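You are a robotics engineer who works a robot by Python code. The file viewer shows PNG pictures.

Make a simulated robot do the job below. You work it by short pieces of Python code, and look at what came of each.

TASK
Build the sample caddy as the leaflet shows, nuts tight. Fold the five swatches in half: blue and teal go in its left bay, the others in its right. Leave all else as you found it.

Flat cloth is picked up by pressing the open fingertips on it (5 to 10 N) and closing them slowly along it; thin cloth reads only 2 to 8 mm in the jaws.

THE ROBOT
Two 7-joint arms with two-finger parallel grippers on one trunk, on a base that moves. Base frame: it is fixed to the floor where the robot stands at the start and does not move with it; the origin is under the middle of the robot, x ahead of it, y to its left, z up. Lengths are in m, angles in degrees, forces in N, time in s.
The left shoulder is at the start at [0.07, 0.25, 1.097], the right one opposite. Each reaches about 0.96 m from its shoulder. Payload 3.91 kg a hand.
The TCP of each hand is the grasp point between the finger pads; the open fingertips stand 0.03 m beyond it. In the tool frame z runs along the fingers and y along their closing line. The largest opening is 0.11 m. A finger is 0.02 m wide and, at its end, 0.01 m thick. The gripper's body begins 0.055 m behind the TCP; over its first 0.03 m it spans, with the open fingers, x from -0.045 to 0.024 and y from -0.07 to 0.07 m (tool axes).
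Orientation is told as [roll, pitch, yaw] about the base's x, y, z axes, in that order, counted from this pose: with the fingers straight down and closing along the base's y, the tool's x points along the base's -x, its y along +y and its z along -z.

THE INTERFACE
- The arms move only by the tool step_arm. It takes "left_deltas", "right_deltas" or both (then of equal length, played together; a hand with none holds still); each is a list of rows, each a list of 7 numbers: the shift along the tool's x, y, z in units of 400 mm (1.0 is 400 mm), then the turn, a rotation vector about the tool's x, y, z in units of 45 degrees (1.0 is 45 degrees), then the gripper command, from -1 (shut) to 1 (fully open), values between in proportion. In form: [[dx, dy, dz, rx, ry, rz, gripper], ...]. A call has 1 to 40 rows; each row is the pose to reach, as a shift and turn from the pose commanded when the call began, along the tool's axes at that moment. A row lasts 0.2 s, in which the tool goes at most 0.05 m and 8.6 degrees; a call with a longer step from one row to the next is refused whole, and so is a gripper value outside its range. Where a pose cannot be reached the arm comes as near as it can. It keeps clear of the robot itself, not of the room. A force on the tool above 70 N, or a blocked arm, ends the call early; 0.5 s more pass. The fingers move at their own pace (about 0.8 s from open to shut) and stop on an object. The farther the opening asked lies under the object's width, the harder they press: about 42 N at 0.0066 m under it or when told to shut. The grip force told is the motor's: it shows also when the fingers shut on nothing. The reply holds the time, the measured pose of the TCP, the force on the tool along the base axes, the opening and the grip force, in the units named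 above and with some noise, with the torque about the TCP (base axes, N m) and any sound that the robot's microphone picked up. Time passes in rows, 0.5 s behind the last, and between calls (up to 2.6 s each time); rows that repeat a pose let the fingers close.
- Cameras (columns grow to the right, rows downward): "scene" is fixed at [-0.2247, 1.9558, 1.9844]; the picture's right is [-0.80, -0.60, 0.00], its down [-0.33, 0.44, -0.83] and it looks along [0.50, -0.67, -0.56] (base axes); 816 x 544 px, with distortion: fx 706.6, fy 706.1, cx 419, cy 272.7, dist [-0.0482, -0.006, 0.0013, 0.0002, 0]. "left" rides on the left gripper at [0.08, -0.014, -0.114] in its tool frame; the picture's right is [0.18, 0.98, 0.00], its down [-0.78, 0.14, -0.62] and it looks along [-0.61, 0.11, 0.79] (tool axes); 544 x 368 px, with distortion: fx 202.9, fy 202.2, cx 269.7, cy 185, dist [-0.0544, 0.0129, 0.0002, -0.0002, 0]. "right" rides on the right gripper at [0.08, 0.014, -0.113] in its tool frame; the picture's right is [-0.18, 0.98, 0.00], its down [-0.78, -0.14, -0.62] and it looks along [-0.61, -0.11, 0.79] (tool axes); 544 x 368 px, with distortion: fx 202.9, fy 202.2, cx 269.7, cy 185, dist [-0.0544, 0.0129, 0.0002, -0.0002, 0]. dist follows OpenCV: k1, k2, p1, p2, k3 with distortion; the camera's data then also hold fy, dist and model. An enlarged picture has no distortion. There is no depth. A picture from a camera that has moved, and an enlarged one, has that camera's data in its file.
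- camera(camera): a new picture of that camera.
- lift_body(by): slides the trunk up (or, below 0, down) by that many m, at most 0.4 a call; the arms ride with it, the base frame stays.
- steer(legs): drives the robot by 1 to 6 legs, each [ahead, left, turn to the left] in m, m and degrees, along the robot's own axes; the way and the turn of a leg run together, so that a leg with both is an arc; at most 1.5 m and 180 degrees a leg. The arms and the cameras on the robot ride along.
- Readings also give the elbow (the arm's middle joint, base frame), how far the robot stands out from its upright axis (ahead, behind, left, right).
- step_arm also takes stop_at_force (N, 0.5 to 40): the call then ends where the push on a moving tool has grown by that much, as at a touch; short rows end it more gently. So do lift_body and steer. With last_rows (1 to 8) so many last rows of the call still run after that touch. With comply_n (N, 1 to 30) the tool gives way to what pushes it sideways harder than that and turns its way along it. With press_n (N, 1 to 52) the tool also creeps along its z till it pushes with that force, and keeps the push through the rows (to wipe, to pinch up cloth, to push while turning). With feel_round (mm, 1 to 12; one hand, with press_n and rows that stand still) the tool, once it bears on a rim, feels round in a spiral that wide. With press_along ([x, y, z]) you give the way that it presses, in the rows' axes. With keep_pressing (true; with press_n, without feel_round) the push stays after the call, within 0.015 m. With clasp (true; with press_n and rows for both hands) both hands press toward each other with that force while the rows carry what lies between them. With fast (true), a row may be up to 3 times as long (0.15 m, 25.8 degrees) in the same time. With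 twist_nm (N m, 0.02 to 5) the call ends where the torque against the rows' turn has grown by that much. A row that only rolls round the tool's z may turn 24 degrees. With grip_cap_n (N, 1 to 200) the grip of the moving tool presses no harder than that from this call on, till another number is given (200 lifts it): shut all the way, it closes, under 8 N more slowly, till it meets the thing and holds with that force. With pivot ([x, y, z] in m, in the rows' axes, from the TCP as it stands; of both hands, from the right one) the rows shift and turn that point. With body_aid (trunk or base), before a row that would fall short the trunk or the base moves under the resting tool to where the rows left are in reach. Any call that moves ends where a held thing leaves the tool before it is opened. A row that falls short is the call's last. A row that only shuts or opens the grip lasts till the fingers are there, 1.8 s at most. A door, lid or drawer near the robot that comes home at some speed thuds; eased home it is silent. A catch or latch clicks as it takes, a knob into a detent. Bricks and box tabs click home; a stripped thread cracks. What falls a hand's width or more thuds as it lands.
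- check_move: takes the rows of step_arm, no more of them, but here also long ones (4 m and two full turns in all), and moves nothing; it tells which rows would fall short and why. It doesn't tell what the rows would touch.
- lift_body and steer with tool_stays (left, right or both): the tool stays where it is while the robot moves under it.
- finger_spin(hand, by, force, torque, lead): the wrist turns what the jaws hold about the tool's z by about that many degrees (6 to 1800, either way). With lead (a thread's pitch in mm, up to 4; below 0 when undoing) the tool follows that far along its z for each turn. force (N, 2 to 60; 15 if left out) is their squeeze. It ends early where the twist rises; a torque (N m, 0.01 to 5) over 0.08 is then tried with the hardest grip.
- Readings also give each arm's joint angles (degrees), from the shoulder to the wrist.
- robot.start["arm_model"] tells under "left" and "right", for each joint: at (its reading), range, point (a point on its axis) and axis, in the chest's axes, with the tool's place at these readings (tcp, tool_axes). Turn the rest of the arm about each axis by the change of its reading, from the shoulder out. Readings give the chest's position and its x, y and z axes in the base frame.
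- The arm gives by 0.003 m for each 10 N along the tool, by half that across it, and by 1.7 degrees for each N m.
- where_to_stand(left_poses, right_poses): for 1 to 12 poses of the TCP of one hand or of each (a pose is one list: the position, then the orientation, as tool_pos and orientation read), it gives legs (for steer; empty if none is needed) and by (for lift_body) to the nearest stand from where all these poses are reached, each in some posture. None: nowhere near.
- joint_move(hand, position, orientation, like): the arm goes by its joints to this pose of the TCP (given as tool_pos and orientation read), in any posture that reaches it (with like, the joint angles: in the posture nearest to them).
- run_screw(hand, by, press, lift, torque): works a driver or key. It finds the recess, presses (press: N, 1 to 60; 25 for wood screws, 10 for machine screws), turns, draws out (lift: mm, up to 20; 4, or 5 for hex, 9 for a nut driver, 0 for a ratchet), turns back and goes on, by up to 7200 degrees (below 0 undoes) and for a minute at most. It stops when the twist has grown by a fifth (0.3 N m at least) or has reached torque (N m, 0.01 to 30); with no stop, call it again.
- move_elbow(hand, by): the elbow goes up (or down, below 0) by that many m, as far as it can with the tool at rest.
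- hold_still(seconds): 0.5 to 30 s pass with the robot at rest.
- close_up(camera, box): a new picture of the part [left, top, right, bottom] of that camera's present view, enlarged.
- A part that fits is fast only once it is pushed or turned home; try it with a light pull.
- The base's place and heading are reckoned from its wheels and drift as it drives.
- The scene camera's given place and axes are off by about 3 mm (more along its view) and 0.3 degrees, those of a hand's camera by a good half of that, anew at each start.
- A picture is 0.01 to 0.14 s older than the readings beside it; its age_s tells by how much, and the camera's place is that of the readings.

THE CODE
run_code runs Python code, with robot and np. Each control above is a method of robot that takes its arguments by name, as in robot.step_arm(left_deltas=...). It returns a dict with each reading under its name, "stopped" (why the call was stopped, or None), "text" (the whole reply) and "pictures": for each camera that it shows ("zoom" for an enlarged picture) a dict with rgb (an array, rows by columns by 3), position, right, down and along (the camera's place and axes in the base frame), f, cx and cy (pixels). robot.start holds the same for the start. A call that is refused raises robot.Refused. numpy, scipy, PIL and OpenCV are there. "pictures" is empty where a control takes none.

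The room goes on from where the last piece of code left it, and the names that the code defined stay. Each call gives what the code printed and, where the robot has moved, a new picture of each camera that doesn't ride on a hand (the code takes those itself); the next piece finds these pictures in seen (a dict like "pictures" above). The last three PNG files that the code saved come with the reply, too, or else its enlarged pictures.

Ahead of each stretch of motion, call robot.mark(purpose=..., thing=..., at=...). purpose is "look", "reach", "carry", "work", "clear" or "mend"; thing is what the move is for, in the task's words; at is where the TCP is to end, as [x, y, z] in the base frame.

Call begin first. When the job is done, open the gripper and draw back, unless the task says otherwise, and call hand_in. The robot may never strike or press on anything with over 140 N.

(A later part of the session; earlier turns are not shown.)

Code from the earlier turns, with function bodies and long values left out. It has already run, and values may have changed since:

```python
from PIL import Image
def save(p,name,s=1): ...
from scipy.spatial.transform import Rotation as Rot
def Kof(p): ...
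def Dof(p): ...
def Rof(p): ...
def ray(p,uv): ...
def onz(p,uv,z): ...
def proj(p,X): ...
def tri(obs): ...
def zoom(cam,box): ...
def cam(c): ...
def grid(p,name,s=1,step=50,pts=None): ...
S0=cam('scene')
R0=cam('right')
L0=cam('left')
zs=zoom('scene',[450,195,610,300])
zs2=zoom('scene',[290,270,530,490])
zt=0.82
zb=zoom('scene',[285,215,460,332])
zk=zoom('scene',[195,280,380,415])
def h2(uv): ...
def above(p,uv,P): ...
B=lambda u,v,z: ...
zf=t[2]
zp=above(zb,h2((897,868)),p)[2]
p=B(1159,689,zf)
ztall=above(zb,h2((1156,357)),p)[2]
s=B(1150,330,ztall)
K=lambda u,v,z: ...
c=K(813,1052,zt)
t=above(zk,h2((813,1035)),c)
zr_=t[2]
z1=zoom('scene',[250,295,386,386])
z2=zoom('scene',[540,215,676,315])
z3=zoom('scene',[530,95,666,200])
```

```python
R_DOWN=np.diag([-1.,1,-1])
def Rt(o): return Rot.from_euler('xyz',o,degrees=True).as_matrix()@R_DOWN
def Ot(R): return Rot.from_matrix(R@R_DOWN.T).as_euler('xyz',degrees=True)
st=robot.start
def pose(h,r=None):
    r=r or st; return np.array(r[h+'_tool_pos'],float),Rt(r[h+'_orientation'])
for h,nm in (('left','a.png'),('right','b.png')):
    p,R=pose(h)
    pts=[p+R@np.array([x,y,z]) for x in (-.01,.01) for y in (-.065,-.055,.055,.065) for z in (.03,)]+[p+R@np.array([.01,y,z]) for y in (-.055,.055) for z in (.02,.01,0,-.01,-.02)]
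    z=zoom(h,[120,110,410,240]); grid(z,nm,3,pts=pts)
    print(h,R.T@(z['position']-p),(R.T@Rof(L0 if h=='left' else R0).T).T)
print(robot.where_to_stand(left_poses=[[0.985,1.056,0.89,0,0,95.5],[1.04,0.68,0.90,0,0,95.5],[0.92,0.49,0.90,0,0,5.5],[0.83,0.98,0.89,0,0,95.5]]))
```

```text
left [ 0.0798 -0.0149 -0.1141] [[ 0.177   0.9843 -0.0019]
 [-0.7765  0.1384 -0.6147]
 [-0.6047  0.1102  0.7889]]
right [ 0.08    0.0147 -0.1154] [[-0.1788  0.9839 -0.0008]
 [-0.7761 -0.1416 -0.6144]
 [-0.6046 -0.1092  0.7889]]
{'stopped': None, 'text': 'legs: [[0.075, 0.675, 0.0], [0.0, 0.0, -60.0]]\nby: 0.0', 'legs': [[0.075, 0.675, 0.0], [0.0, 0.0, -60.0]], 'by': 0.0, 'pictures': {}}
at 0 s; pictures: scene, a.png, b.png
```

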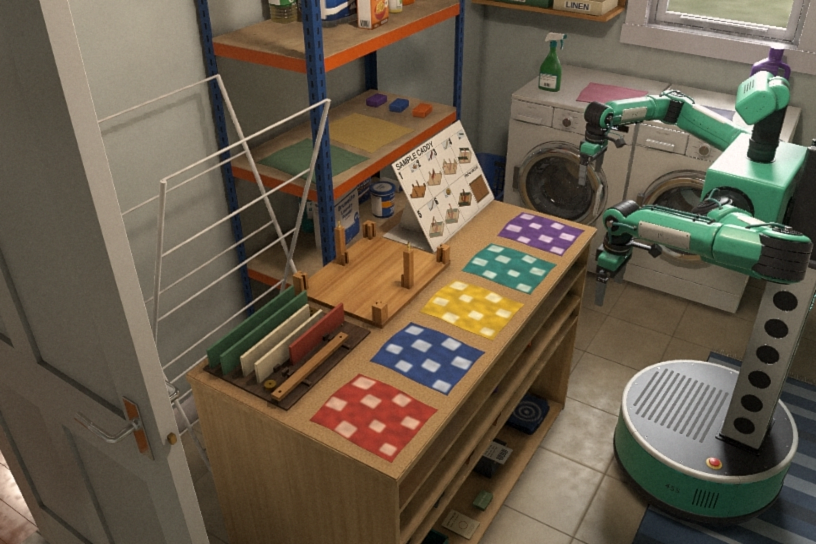

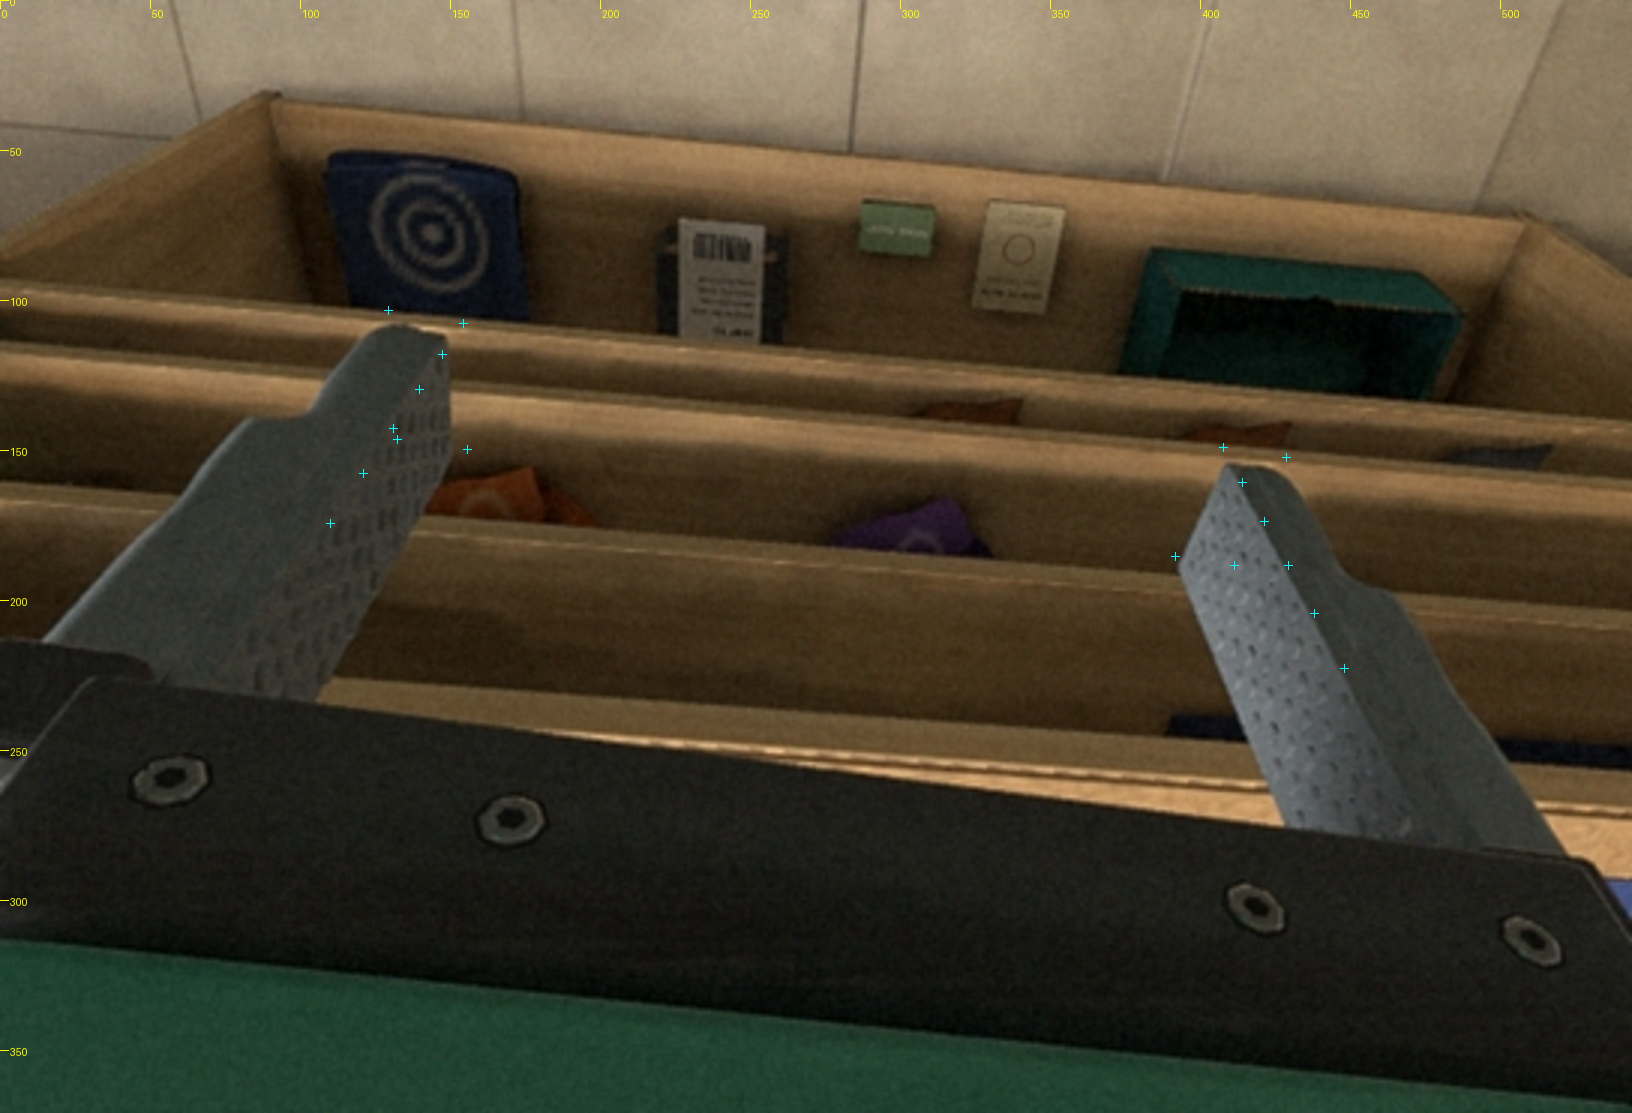

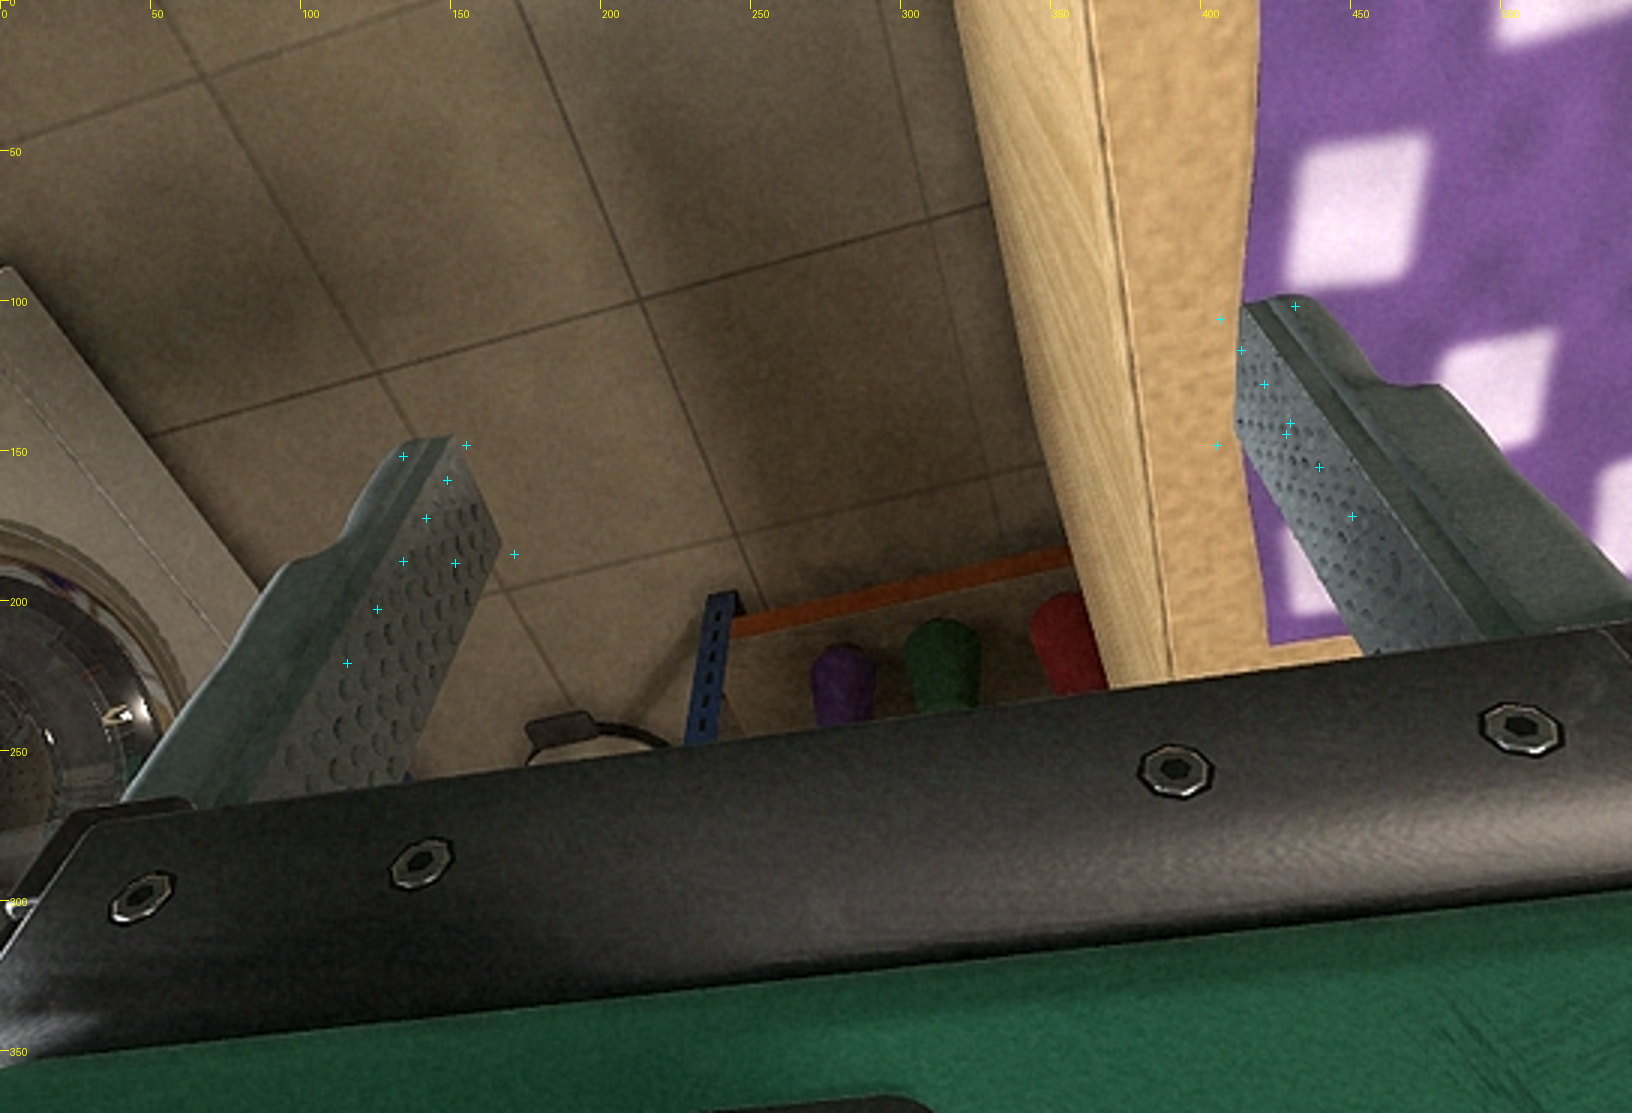

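```python
ZZ={}
def mosaic(ps,name,s=1.5,cols=2,pts=None):
    ims=[]
    for p in ps:
        grid(p,'/tmp/_t.png',s,pts=pts); ims.append(Image.open('/tmp/_t.png').copy())
    W=max(i.width for i in ims);H=max(i.height for i in ims)
    rows=(len(ims)+cols-1)//cols
    M=Image.new('RGB',(W*cols,H*rows))
    for k,i in enumerate(ims): M.paste(i,((k%cols)*W,(k//cols)*H))
    M.save(name); return W,H
ZZ['L1']=zoom('left',[135,120,226,182]);ZZ['L2']=zoom('left',[300,145,391,207])
ZZ['R1']=zoom('right',[145,140,236,202]);ZZ['R2']=zoom('right',[310,115,401,177])
print(mosaic([ZZ[k] for k in ('L1','L2','R1','R2')],'a.png'))
```

```text
(816, 556)
at 0 s; pictures: _t.png, a.png
```

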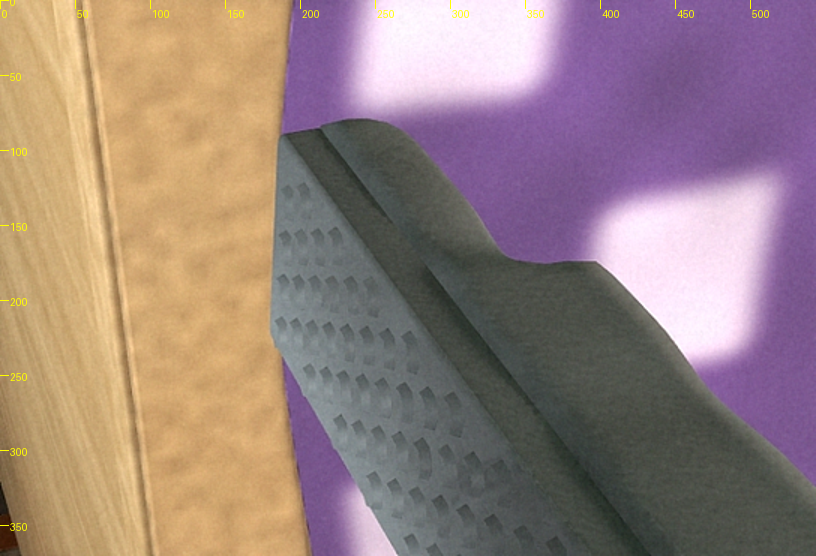

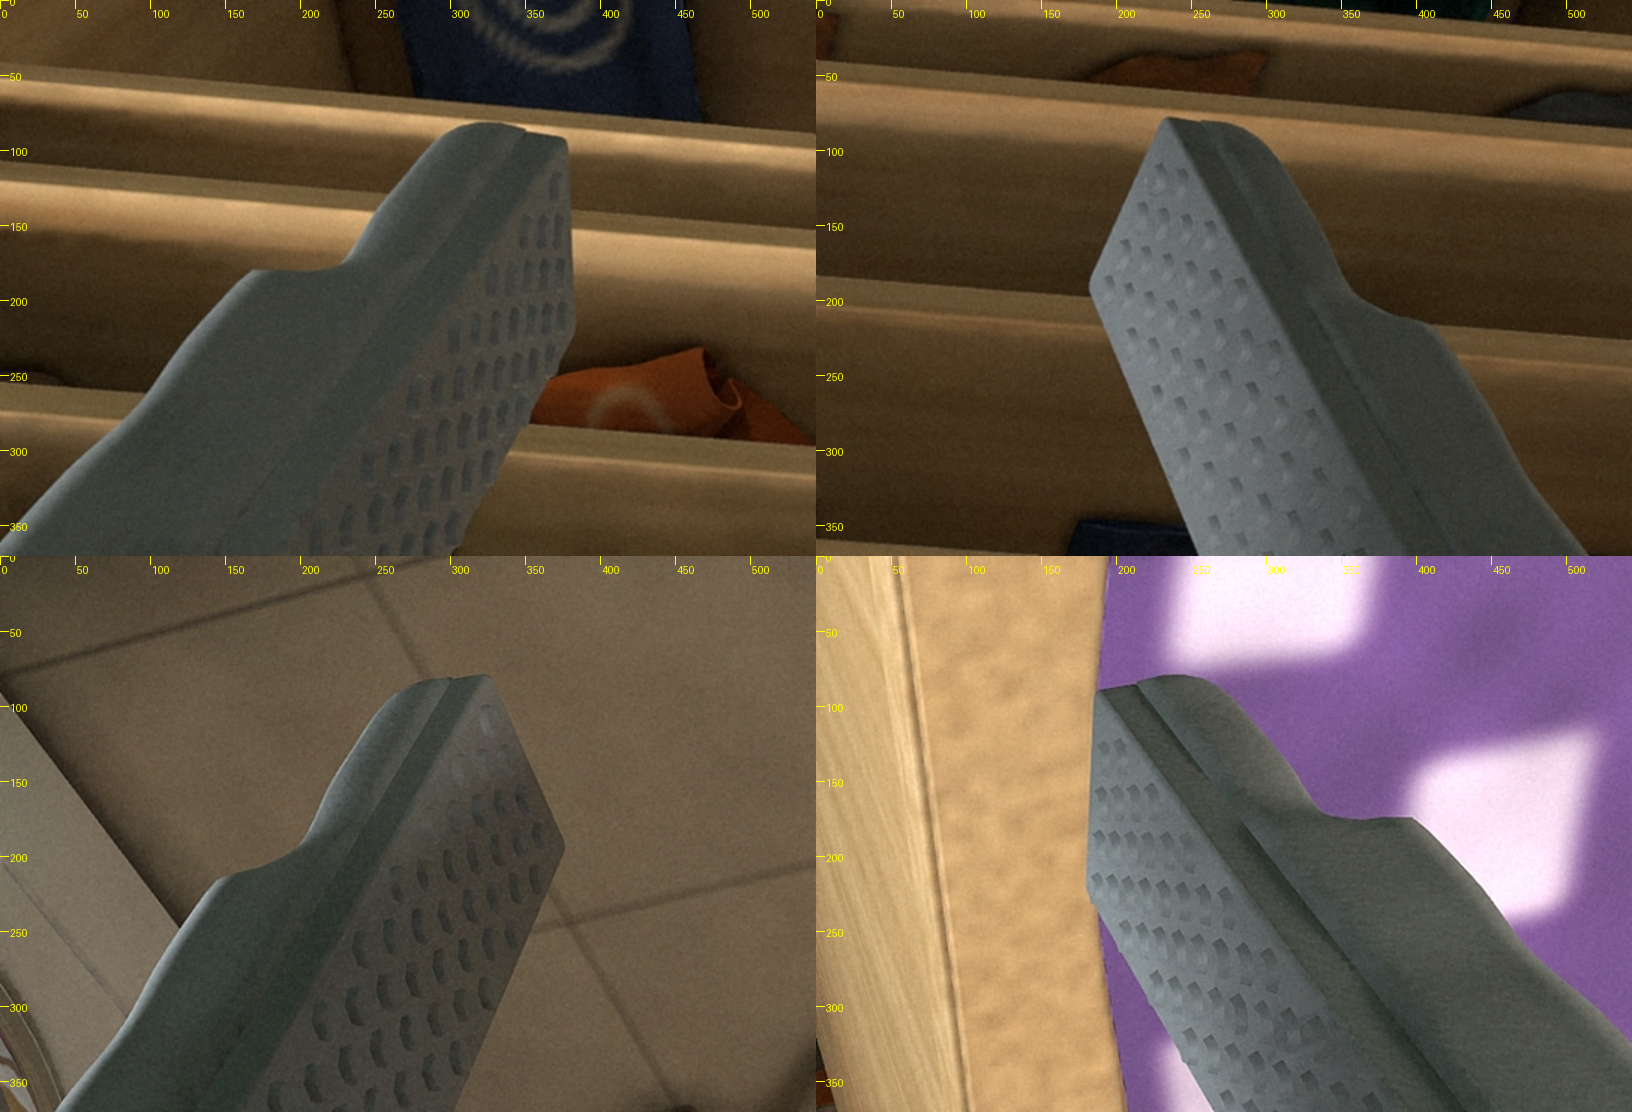

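```python
from scipy.optimize import least_squares
def mosaic(ps,name,s=1.5,cols=2,pts=None):
    ims=[]
    for p in ps:
        grid(p,'/tmp/_t.bmp',s,pts=pts); ims.append(Image.open('/tmp/_t.bmp').copy())
    W=max(i.width for i in ims);H=max(i.height for i in ims)
    rows=(len(ims)+cols-1)//cols
    M=Image.new('RGB',(W*cols,H*rows))
    for k,i in enumerate(ims): M.paste(i,((k%cols)*W,(k//cols)*H))
    M.save(name); return W,H
def mp(u,v,s=1.5,W=816,H=556): return (((u%W)+.5)/s-.5,((v%H)+.5)/s-.5)
def toolcam(p,h):
    P,R=pose(h); q=dict(p); q['position']=R.T@(p['position']-P)
    for k in ('right','down','along'): q[k]=R.T@p[k]
    return q
def adj(q,dt,dr):
    q=dict(q); q['position']=q['position']+dt; M=Rot.from_rotvec(dr).as_matrix()
    for k in ('right','down','along'): q[k]=M@q[k]
    return q
zl=zoom('left',[120,110,410,240]); zr2=zoom('right',[120,110,410,240])
obs={'left':[('L1',(567,139),(1,-1)),('L1',(576,333),(-1,-1)),('L2',(1165,116),(1,1)),('L2',(1088,288),(-1,1))],
     'right':[('R1',(488,673),(1,-1)),('R1',(566,848),(-1,-1)),('R2',(1095,691),(1,1)),('R2',(1086,891),(-1,1))]}
scr={'left':(zl,[(171,778),(511,819),(1256,907),(1532,940)]),'right':(zr2,[(142,897),(421,863),(1176,770),(1521,728)])}
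def res(x):
    r=[]
    for i,h in enumerate(('left','right')):
        dt=x[6*i:6*i+3];dr=x[6*i+3:6*i+6]
        for k,uv,(sx,sy) in obs[h]:
            q=adj(toolcam(ZZ[k],h),dt,dr); r+=list((proj(q,[sx*x[12],sy*x[18],x[17]])[0]-mp(*uv))/1.5)
        q=adj(toolcam(scr[h][0],h),dt,dr)
        for uv,y in zip(scr[h][1],(-x[13],-x[14],x[14],x[13])):
            r+=list((proj(q,[x[15],y,x[16]])[0]-mp(*uv,s=3,W=9999,H=9999))/0.5)
        r+=list(dt/0.002)+list(dr/np.radians(0.17))
    r+=[(x[17]-.03)/.0005,(x[18]-.055)/.0002]
    return r
s=least_squares(res,np.r_[np.zeros(12),.01,.05,.03,.02,-.055,.03,.055],x_scale=1e-3); print(s.x*1000, np.round(s.fun,1))
CAL={'left':(s.x[:3],s.x[3:6]),'right':(s.x[6:9],s.x[9:12])}
```

```text
[ -0.4532   0.9719   3.2777   2.1269   2.4481  -1.2381  -3.5703  -1.0605   3.6332   0.708   -2.6068  -1.3126   9.6361  46.0424  25.2912  22.6983
 -62.8464  29.5681  55.2372] [ 0.4 -0.5 -0.1  0.4 -0.1  0.1  0.  -0.6 -0.1  0.4  0.2 -0.1  0.2  0.1 -0.3 -0.2 -0.2  0.5  1.6  0.7  0.8 -0.4  0.2  0.4  0.2  0.  -0.3 -0.  -0.1
  0.1  0.1 -0.  -0.1 -0.2 -0.1  0.1  0.2 -0.2 -1.8 -0.5  1.8  0.2 -0.9 -0.4 -0.9  1.2]
at 0 s; pictures: 031_zoom.png, 032_zoom.png
```

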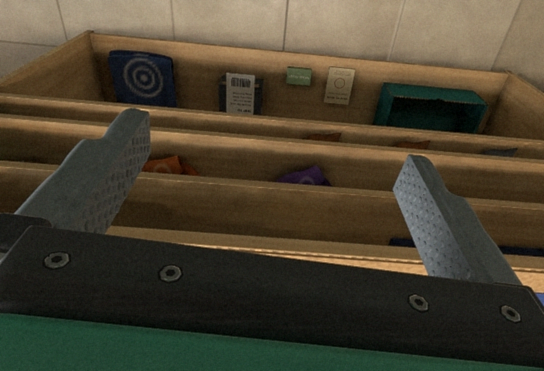

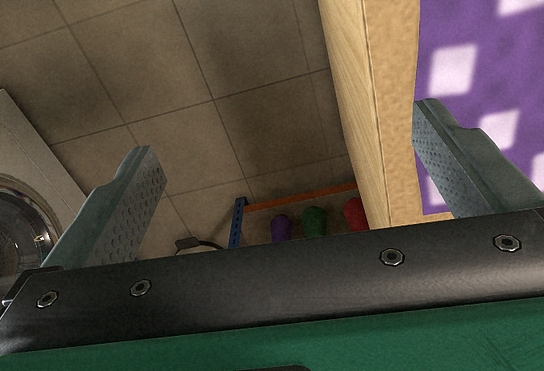

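```python
for i in range(3):
    r=robot.camera(camera='right'); p=r['pictures']['right']; print(list(r.keys()),p['position'],p['along'])
print(r['text'])
print(R0['position'],ZZ['R1']['position'],ZZ['R1']['along'],ZZ['R1']['f'],ZZ['R1']['cx'])
AM=st['arm_model']
def fk(h,q,full=False):
    m=AM[h]; T=np.eye(4); pts=[];ax=[]
    for i in range(7):
        a=np.array(m['axis'][i]);a=a/np.linalg.norm(a);p=np.array(m['point'][i])
        pts.append(T[:3,:3]@p+T[:3,3]); ax.append(T[:3,:3]@a)
        R=Rot.from_rotvec(a*np.radians(q[i]-m['at'][i])).as_matrix()
        Ti=np.eye(4);Ti[:3,:3]=R;Ti[:3,3]=p-R@p;T=T@Ti
    P=T[:3,:3]@np.array(m['tcp'])+T[:3,3]; R=T[:3,:3]@np.array(m['tool_axes']).T
    return (P,R,np.array(pts),np.array(ax)) if full else (P,R)
C=np.array(st['chest axes']).T; cp=np.array(st['chest position'])
for h in ('left','right'):
    P,R=fk(h,st[h+'_joint angles']); print(cp+C@P,st[h+'_tool_pos'],Ot(C@R))
print(robot.check_move(left_deltas=[[0,0,-0.1,0,0,0,1]]))
```

```text
['stopped', 'text', 'taken', 'pictures'] [ 0.496  -0.0455  1.1026] [ 0.6083 -0.1039 -0.7868]
['stopped', 'text', 'taken', 'pictures'] [ 0.496  -0.0455  1.1026] [ 0.6083 -0.1039 -0.7868]
['stopped', 'text', 'taken', 'pictures'] [ 0.496  -0.0455  1.1026] [ 0.6083 -0.1039 -0.7868]
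taken
[ 0.496  -0.0455  1.1026] [ 0.496  -0.0455  1.1026] [ 0.6083 -0.1039 -0.7868] 1179.0 740.1
[0.2366 0.5003 0.9891] [0.2582, 0.5016, 0.9858] [-0.6272 -1.5972 -0.0753]
[ 0.5547 -0.0604  0.9968] [0.5765, -0.0595, 0.9875] [ 0.043  -1.4022  0.5301]
{'stopped': None, 'text': 'every row is in reach', 'every row is in reach': '', 'pictures': {}}
at 0 s; pictures: scene
```

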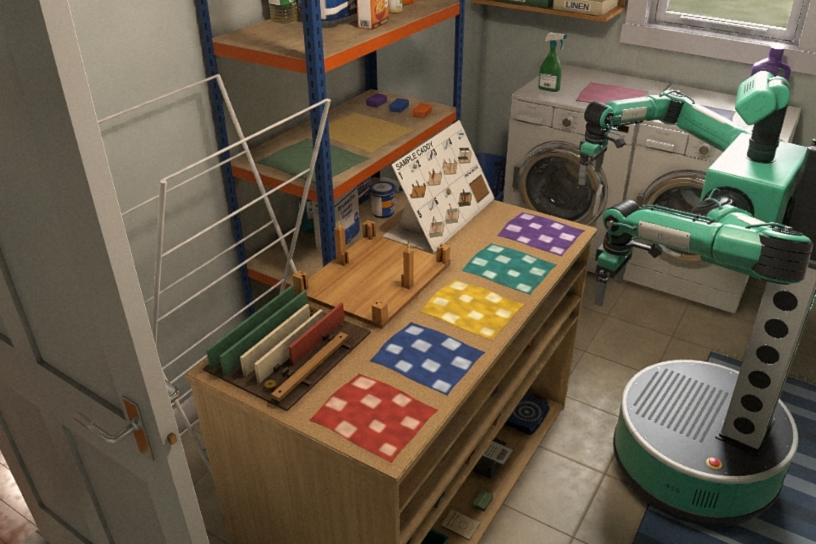

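```python
za=zoom('left',[0,70,200,205]); zb2=zoom('left',[360,100,544,235])
mosaic([za,zb2],'a.png',s=1.5)
print(st['text'])
```

```text
time_s: 0.0
left_tool_pos: [0.2582, 0.5016, 0.9858]
left_orientation: [-0.7, -0.4, 0.0]
left_contact_force: [0.0, 0.0, 0.0]
left_moment: [0.0, 0.0, 0.0]
left_finger_gap: 0.11
left_grip_force: 0.2
left_joint angles: [58.5, 129.3, -56.6, 138.7, 109.0, -79.0, 13.5]
left_elbow: [-0.1292, 0.5701, 1.2328]
right_tool_pos: [0.5765, -0.0595, 0.9875]
right_orientation: [0.0, -0.2, 0.5]
right_contact_force: [0.0, 0.0, 0.0]
right_moment: [0.0, 0.0, 0.0]
right_finger_gap: 0.11
right_grip_force: 0.0
right_joint angles: [95.7, 26.3, -83.9, 100.5, -84.7, 97.1, -105.8]
right_elbow: [0.4352, -0.4098, 1.136]
trunk travel left (down, up): [-0.532, 0.408]
robot x, y, heading: [-0.0042, -0.002, -0.1]
stands out: [0.63, 0.29, 0.65, 0.48]
chest position: [0.0243, 0.0015, 1.0999]
chest axes: [[0.9998, -0.0001, -0.022], [0.0, 1.0, -0.0012], [0.022, 0.0012, 0.9998]]
at 0 s; pictures: a.png
```

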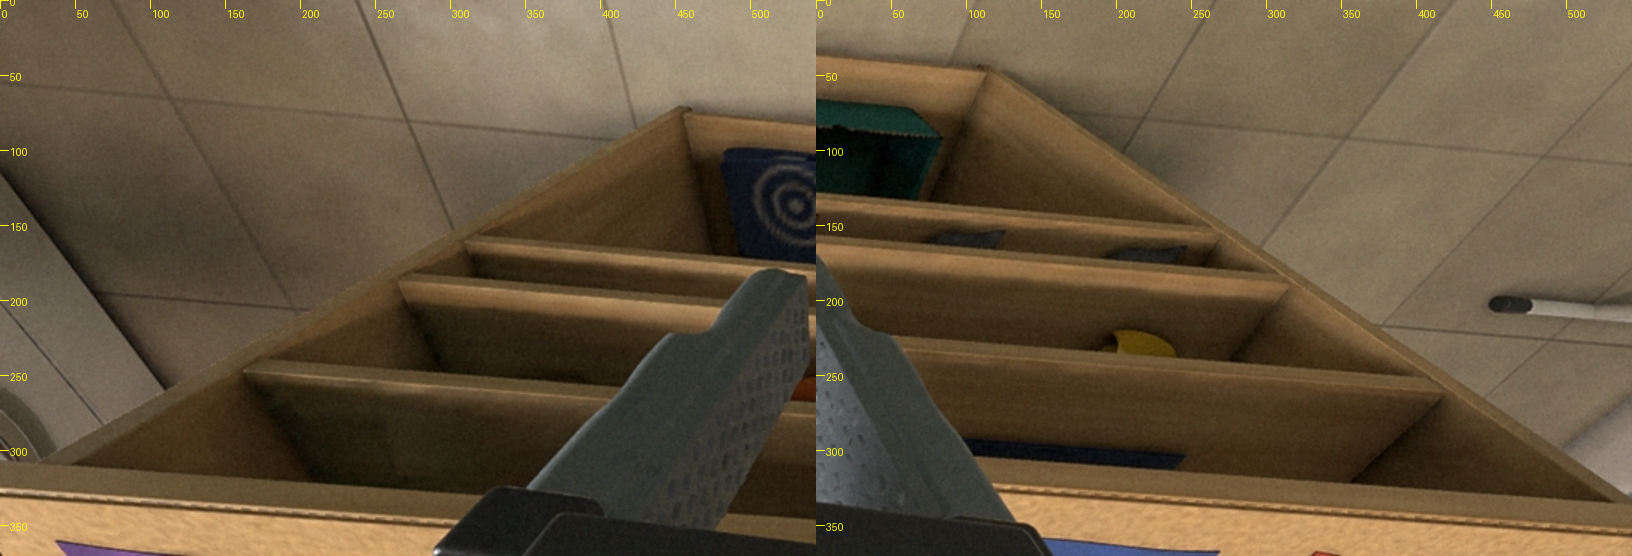

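```python
def linen(p,a,b):
    n=np.cross(ray(p,a)[1],ray(p,b)[1]); return n/np.linalg.norm(n)
n1=linen(za,mp(680,106),mp(42,460)); n2=linen(zb2,mp(992,67),mp(1628,494))
v=np.cross(n1,n2); v/=np.linalg.norm(v)*np.sign(v[2]); print(n1,n2,v,np.degrees(v[:2]))
```

```text
[-0.8291 -0.559  -0.0084] [ 0.9527 -0.3039  0.0087] [-0.0094 -0.001   1.    ] [-0.5396 -0.0557]
at 0 s; pictures: none, as the robot has not moved
```

```python
def ik(h,P,R,q0,it=60,qref=None):
    q=np.array(q0,float); rg=np.array(AM[h]['range'])
    for k in range(it):
        p,Rm,pts,ax=fk(h,q,True)
        e=np.r_[P-p,0.3*Rot.from_matrix(R@Rm.T).as_rotvec()]
        J=np.vstack([np.cross(ax,p-pts).T,0.3*ax.T])
        Jp=J.T@np.linalg.inv(J@J.T+1e-4*np.eye(6))
        mid=rg.mean(1); hw=(rg[:,1]-rg[:,0])/2
        g=-0.05*((q-mid)/hw)**5
        dq=Jp@e+(np.eye(7)-Jp@J)@g
        dq*=min(1,0.3/np.abs(dq).max())
        q=np.clip(q+np.degrees(dq),rg[:,0],rg[:,1])
        if np.linalg.norm(e)<2e-4 and k>3: break
    return q,np.linalg.norm(e),pts
def tochest(stand,P,o,zc=1.1):
    Rz=Rot.from_euler('z',stand[2],degrees=True).as_matrix()
    return Rz.T@(np.array(P)-np.array([stand[0]+0.024,stand[1],zc])),Rz.T@Rt(o)
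def sim(h,stand,ways,q0,zc=1.1):
    q=np.array(q0,float); P0,R0_=fk(h,q); y0=Ot(R0_)[2]
    for nm,P,yaw in ways:
        Pc,_=tochest(stand,P,[0,0,yaw],zc); y1=yaw-stand[2]
        for t in np.linspace(0,1,9)[1:]:
            q,e,pts=ik(h,P0+(Pc-P0)*t,Rt([0,0,y0+(y1-y0)*t]),q,30)
        P0=Pc;y0=y1
        print('%-8s'%nm,q.round(0),'err %.4f'%e,'elbow z %.2f'%(pts[3][2]+zc))
for stand in ((0.11,0.70,-35),):
  for py in (-84.5,95.5):
    print(stand,py)
    sim('left',stand,[('red',(0.83,0.98,0.89),py),('div',(0.905,0.665,0.90),5.5),('c2',(0.85,1.055,0.89),py),('cR',(0.92,0.497,0.90),5.5),('cL',(0.89,0.835,0.90),5.5),('g1',(0.985,1.056,0.89),py),('gF',(1.04,0.68,0.90),py),('gN',(0.77,0.655,0.90),py),('nutF',(1.025,0.676,1.0),5.5),('nut1',(0.797,1.178,0.86),5.5)],st['left_joint angles'])
print([onz(S0,u,0.2) for u in ((618,425),(800,440),(700,362),(720,490))])
```

```text
(0.11, 0.7, -35) -84.5
red      [ 47.  95. -54. 100.  92. -84. -43.] err 0.0000 elbow z 1.12
div      [  69.   49.  -59.   77.   74. -102.   64.] err 0.0000 elbow z 1.02
c2       [ 57.  98. -66.  92.  94. -83. -55.] err 0.0000 elbow z 1.13
cR       [ 80.  25. -69.  50.  73. -97.  62.] err 0.0000 elbow z 1.05
cL       [ 74.  73. -72.  89.  86. -93.  56.] err 0.0000 elbow z 1.07
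g1       [ 75.  77. -74.  58.  86. -90. -70.] err 0.0000 elbow z 1.08
gF       [ 85.  35. -78.  31.  80. -92. -53.] err 0.0000 elbow z 1.08
gN       [ 81.  58. -81. 104.  87. -93.  -4.] err 0.0000 elbow z 1.07
nutF     [ 95.  36. -86.  36.  86. -99.  40.] err 0.0000 elbow z 1.14
nut1     [ 79. 110. -92.  91.  93. -79.  21.] err 0.0000 elbow z 1.12
(0.11, 0.7, -35) 95.5
red      [ 33.  96. -42. 100.  94. -82. 137.] err 0.0000 elbow z 1.13
div      [  68.   48.  -56.   77.   72. -104.   63.] err 0.0000 elbow z 1.01
c2       [ 49.  98. -59.  92.  95. -81. 125.] err 0.0000 elbow z 1.13
cR       [ 80.  25. -69.  50.  72. -98.  62.] err 0.0000 elbow z 1.05
cL       [ 73.  73. -72.  89.  85. -94.  56.] err 0.0000 elbow z 1.07
g1       [ 74.  77. -72.  57.  86. -91. 110.] err 0.0000 elbow z 1.08
gF       [ 84.  34. -77.  31.  79. -92. 127.] err 0.0000 elbow z 1.08
gN       [ 80.  58. -79. 104.  86. -94. 172.] err 0.0203 elbow z 1.07
nutF     [ 95.  36. -86.  36.  86. -99.  40.] err 0.0000 elbow z 1.14
nut1     [ 79. 110. -92.  91.  93. -79.  21.] err 0.0000 elbow z 1.12
[array([0.2607, 0.1636, 0.2   ]), array([-0.2724, -0.1403,  0.2   ]), array([ 0.1415, -0.3359,  0.2   ]), array([-0.1156,  0.2341,  0.2   ])]
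at 0 s; pictures: none, as the robot has not moved
```

```python
za=zoom('left',[0,230,140,368]); zb2=zoom('left',[420,230,544,368])
mosaic([za,zb2],'a.png',s=1.5)
zd=zoom('scene',[80,50,400,470]); grid(zd,'b.png',2)
```

```text
at 0 s; pictures: a.png, b.png
```

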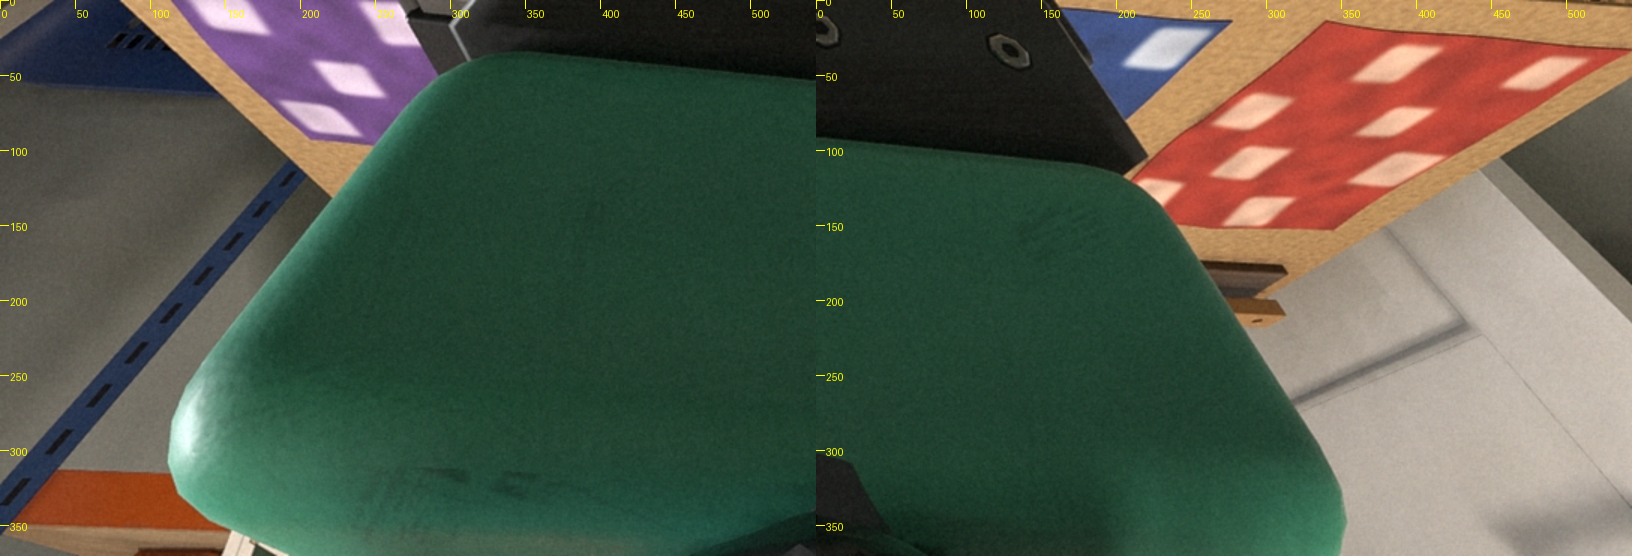

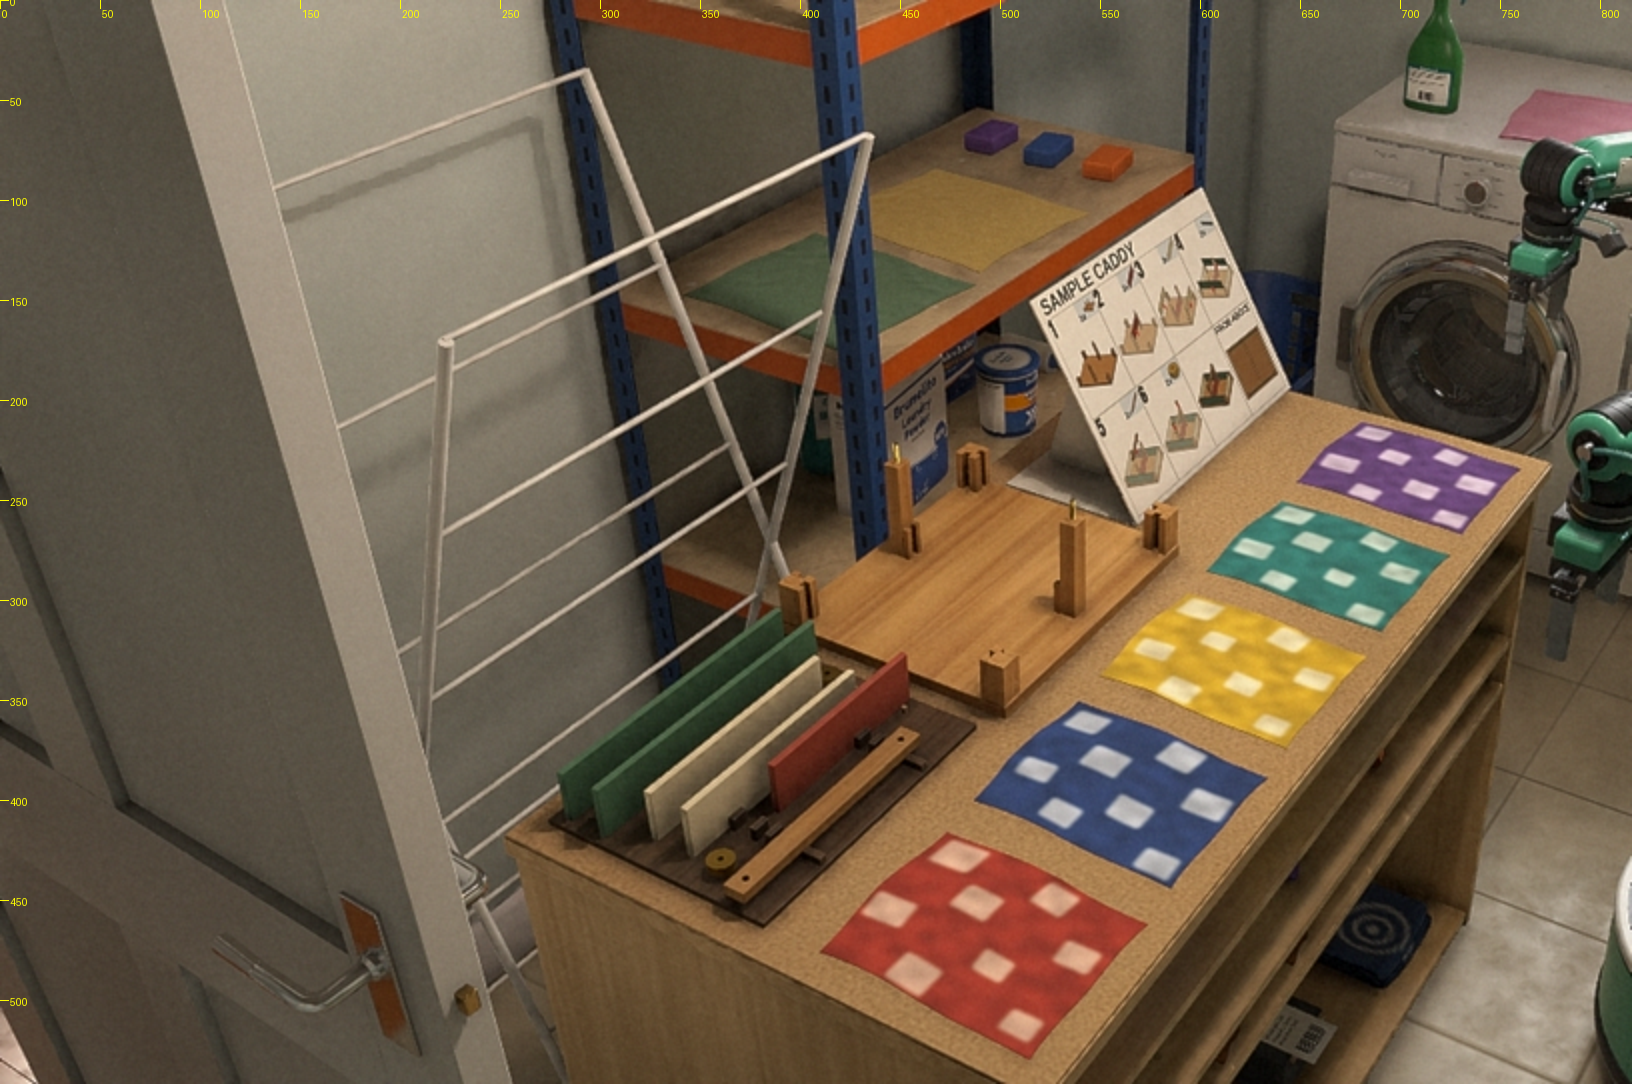

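```python
def vint(o1,o2):
    (p,u),(q,v)=o1,o2; a,d=ray(p,u); b,e=ray(q,v)
    t=np.linalg.solve(np.c_[d[:2],-e[:2]],(b-a)[:2]); return a+t[0]*d,b+t[1]*e
P,_=vint((zd,h2((1198,160))),(za,mp(150,330))); print('far post',P,_)
print('near post',onz(zd,h2((880,365)),P[2]),'back',onz(zd,h2((625,303)),P[2]))
print('door edge',vint((zd,h2((400,700))),(zb2,mp(1560,250))))
for z in (1.1,1.2,1.3,1.4): print(z,onz(zd,h2((868,135)),z),onz(zd,h2((445,343)),z),onz(zd,h2((587,72)),z))
print('leaflet',onz(zd,h2((1140,525)),zt),onz(zd,h2((1292,390)),zt),onz(zd,h2((1006,485)),zt))
```

```text
far post [ 1.3425 -0.4035  0.9189] [ 1.3425 -0.4035  0.7839]
near post [1.2584 0.4545 0.9189] back [1.6701 0.5278 0.9189]
door edge (array([0.7076, 1.4825, 1.2599]), array([0.7076, 1.4825, 0.7977]))
1.1 [1.5031 0.196  1.1   ] [1.4271 0.9587 1.1   ] [2.0384 0.2518 1.1   ]
1.2 [1.3077 0.395  1.2   ] [1.2403 1.0714 1.2   ] [1.7825 0.4445 1.2   ]
1.3 [1.1123 0.594  1.3   ] [1.0535 1.1842 1.3   ] [1.5266 0.6372 1.3   ]
1.4 [0.917  0.7929 1.4   ] [0.8668 1.2969 1.4   ] [1.2707 0.8299 1.4   ]
leaflet [0.8499 0.4407 0.82  ] [0.8873 0.0284 0.82  ] [1.0416 0.4652 0.82  ]
at 0 s; pictures: none, as the robot has not moved
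```

```python
LOG=[]
last=dict(st)
def upd(r,show=True,h=None):
    global last
    for k,v in r.items():
        if k not in ('pictures',): last[k]=v
    LOG.append({k:v for k,v in r.items() if k!='pictures'})
    if show:
        for hh in ([h] if h else ['left','right']):
            print(hh,'pos',last[hh+'_tool_pos'],'ori',last[hh+'_orientation'],'F',last[hh+'_contact_force'],'M',last[hh+'_moment'],'gap',last[hh+'_finger_gap'],'gf',last[hh+'_grip_force'],'q',last[hh+'_joint angles'],'elb',last[hh+'_elbow'])
        known=set(st.keys())
        print('t',last['time_s'],'stopped',r.get('stopped'),{k:v for k,v in r.items() if k not in known})
    return r
def arc(dx,dy,th):
    t=np.radians(th)
    if abs(t)<1e-6: return [dx,dy,0.]
    s,c=np.sin(t)/t,(1-np.cos(t))/t
    a=np.linalg.solve([[s,-c],[c,s]],[dx,dy]); return [float(a[0]),float(a[1]),float(th)]
leg=arc(0.115+0.004,0.64,-40); print(leg)
robot.mark(purpose='reach',thing='red divider panel (drive to the caddy and its parts)',at=[0.64,0.86,0.986])
r=upd(robot.steer(legs=[leg])); print(r['text'])
```

```text
[-0.10927512977231474, 0.6553311829965751, -40.0]
left pos [0.6308, 0.8718, 0.9835] ori [-0.8, -0.3, -38.8] F [0.5, 0.1, -0.2] M [-0.01, 0.05, 0.01] gap 0.11 gf 0.1 q [55.9, 125.2, -54.4, 136.9, 108.3, -80.1, 16.1] elb [0.4031, 1.1641, 1.2289]
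right pos [0.5276, 0.2352, 0.9857] ori [-0.1, -0.1, -38.3] F [0.2, 0.2, -0.1] M [-0.02, 0.02, 0.0] gap 0.11 gf 0.1 q [94.8, 25.4, -84.5, 96.5, -85.1, 96.9, -108.8] elb [0.2048, 0.0531, 1.1308]
t 4.2 stopped None {}
time_s: 4.2
left_tool_pos: [0.6308, 0.8718, 0.9835]
left_orientation: [-0.8, -0.3, -38.8]
left_contact_force: [0.5, 0.1, -0.2]
left_moment: [-0.01, 0.05, 0.01]
left_finger_gap: 0.11
left_grip_force: 0.1
left_joint angles: [55.9, 125.2, -54.4, 136.9, 108.3, -80.1, 16.1]
left_elbow: [0.4031, 1.1641, 1.2289]
right_tool_pos: [0.5276, 0.2352, 0.9857]
right_orientation: [-0.1, -0.1, -38.3]
right_contact_force: [0.2, 0.2, -0.1]
right_moment: [-0.02, 0.02, 0.0]
right_finger_gap: 0.11
right_grip_force: 0.1
right_joint angles: [94.8, 25.4, -84.5, 96.5, -85.1, 96.9, -108.8]
right_elbow: [0.2048, 0.0531, 1.1308]
trunk travel left (down, up): [-0.532, 0.408]
robot x, y, heading: [0.1156, 0.6426, -38.9]
stands out: [0.63, 0.29, 0.66, 0.47]
chest position: [0.1193, 0.6422, 1.0971]
chest axes: [[0.7793, -0.6267, -0.0028], [0.6267, 0.7793, -0.0017], [0.0032, -0.0004, 1.0]]
at 4 s; pictures: scene
```

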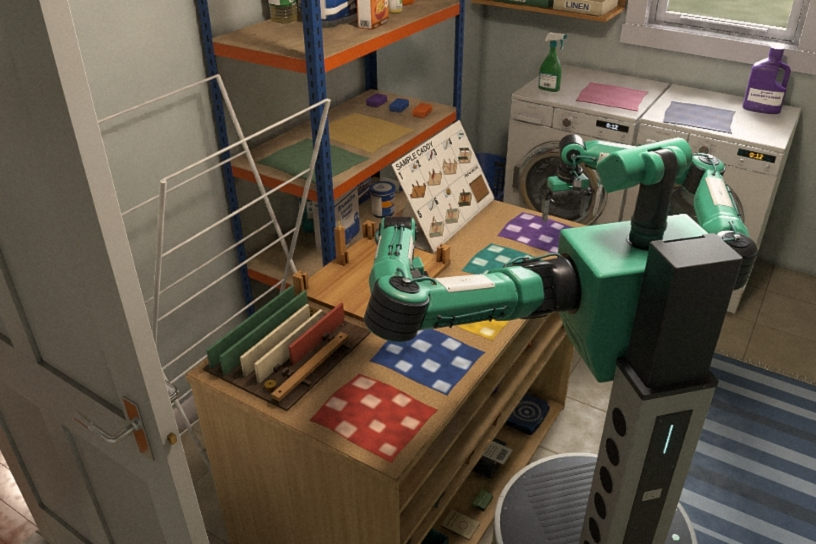

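```python
C=np.array(last['chest axes']).T; cp=np.array(last['chest position'])
def pose(h,r=None):
    r=r or last; return np.array(r[h+'_tool_pos'],float),Rt(r[h+'_orientation'])
for h in ('left','right'):
    P,R=fk(h,last[h+'_joint angles']); print(cp+C@P,last[h+'_tool_pos'],Ot(C@R))
L1=cam('left');R1=cam('right')
for h,p in (('left',L1),('right',R1)):
    q=toolcam(p,h); print(q['position'],Rof(q))
grid(L1,'a.png',2.5); grid(R1,'b.png',2.5)
```

```text
[0.6131 0.8845 0.9867] [0.6308, 0.8718, 0.9835] [ -0.7317  -1.5524 -38.8768]
[0.51   0.2473 0.995 ] [0.5276, 0.2352, 0.9857] [ -0.0317  -1.4172 -38.4186]
[ 0.0797 -0.0147 -0.1142] [[ 0.177   0.9841 -0.0005]
 [-0.7765  0.1394 -0.6144]
 [-0.6047  0.1092  0.7889]]
[ 0.0802  0.0146 -0.1155] [[-0.1787  0.9839 -0.    ]
 [-0.7759 -0.1409 -0.6151]
 [-0.6051 -0.1099  0.7886]]
at 4 s; pictures: a.png, b.png
```

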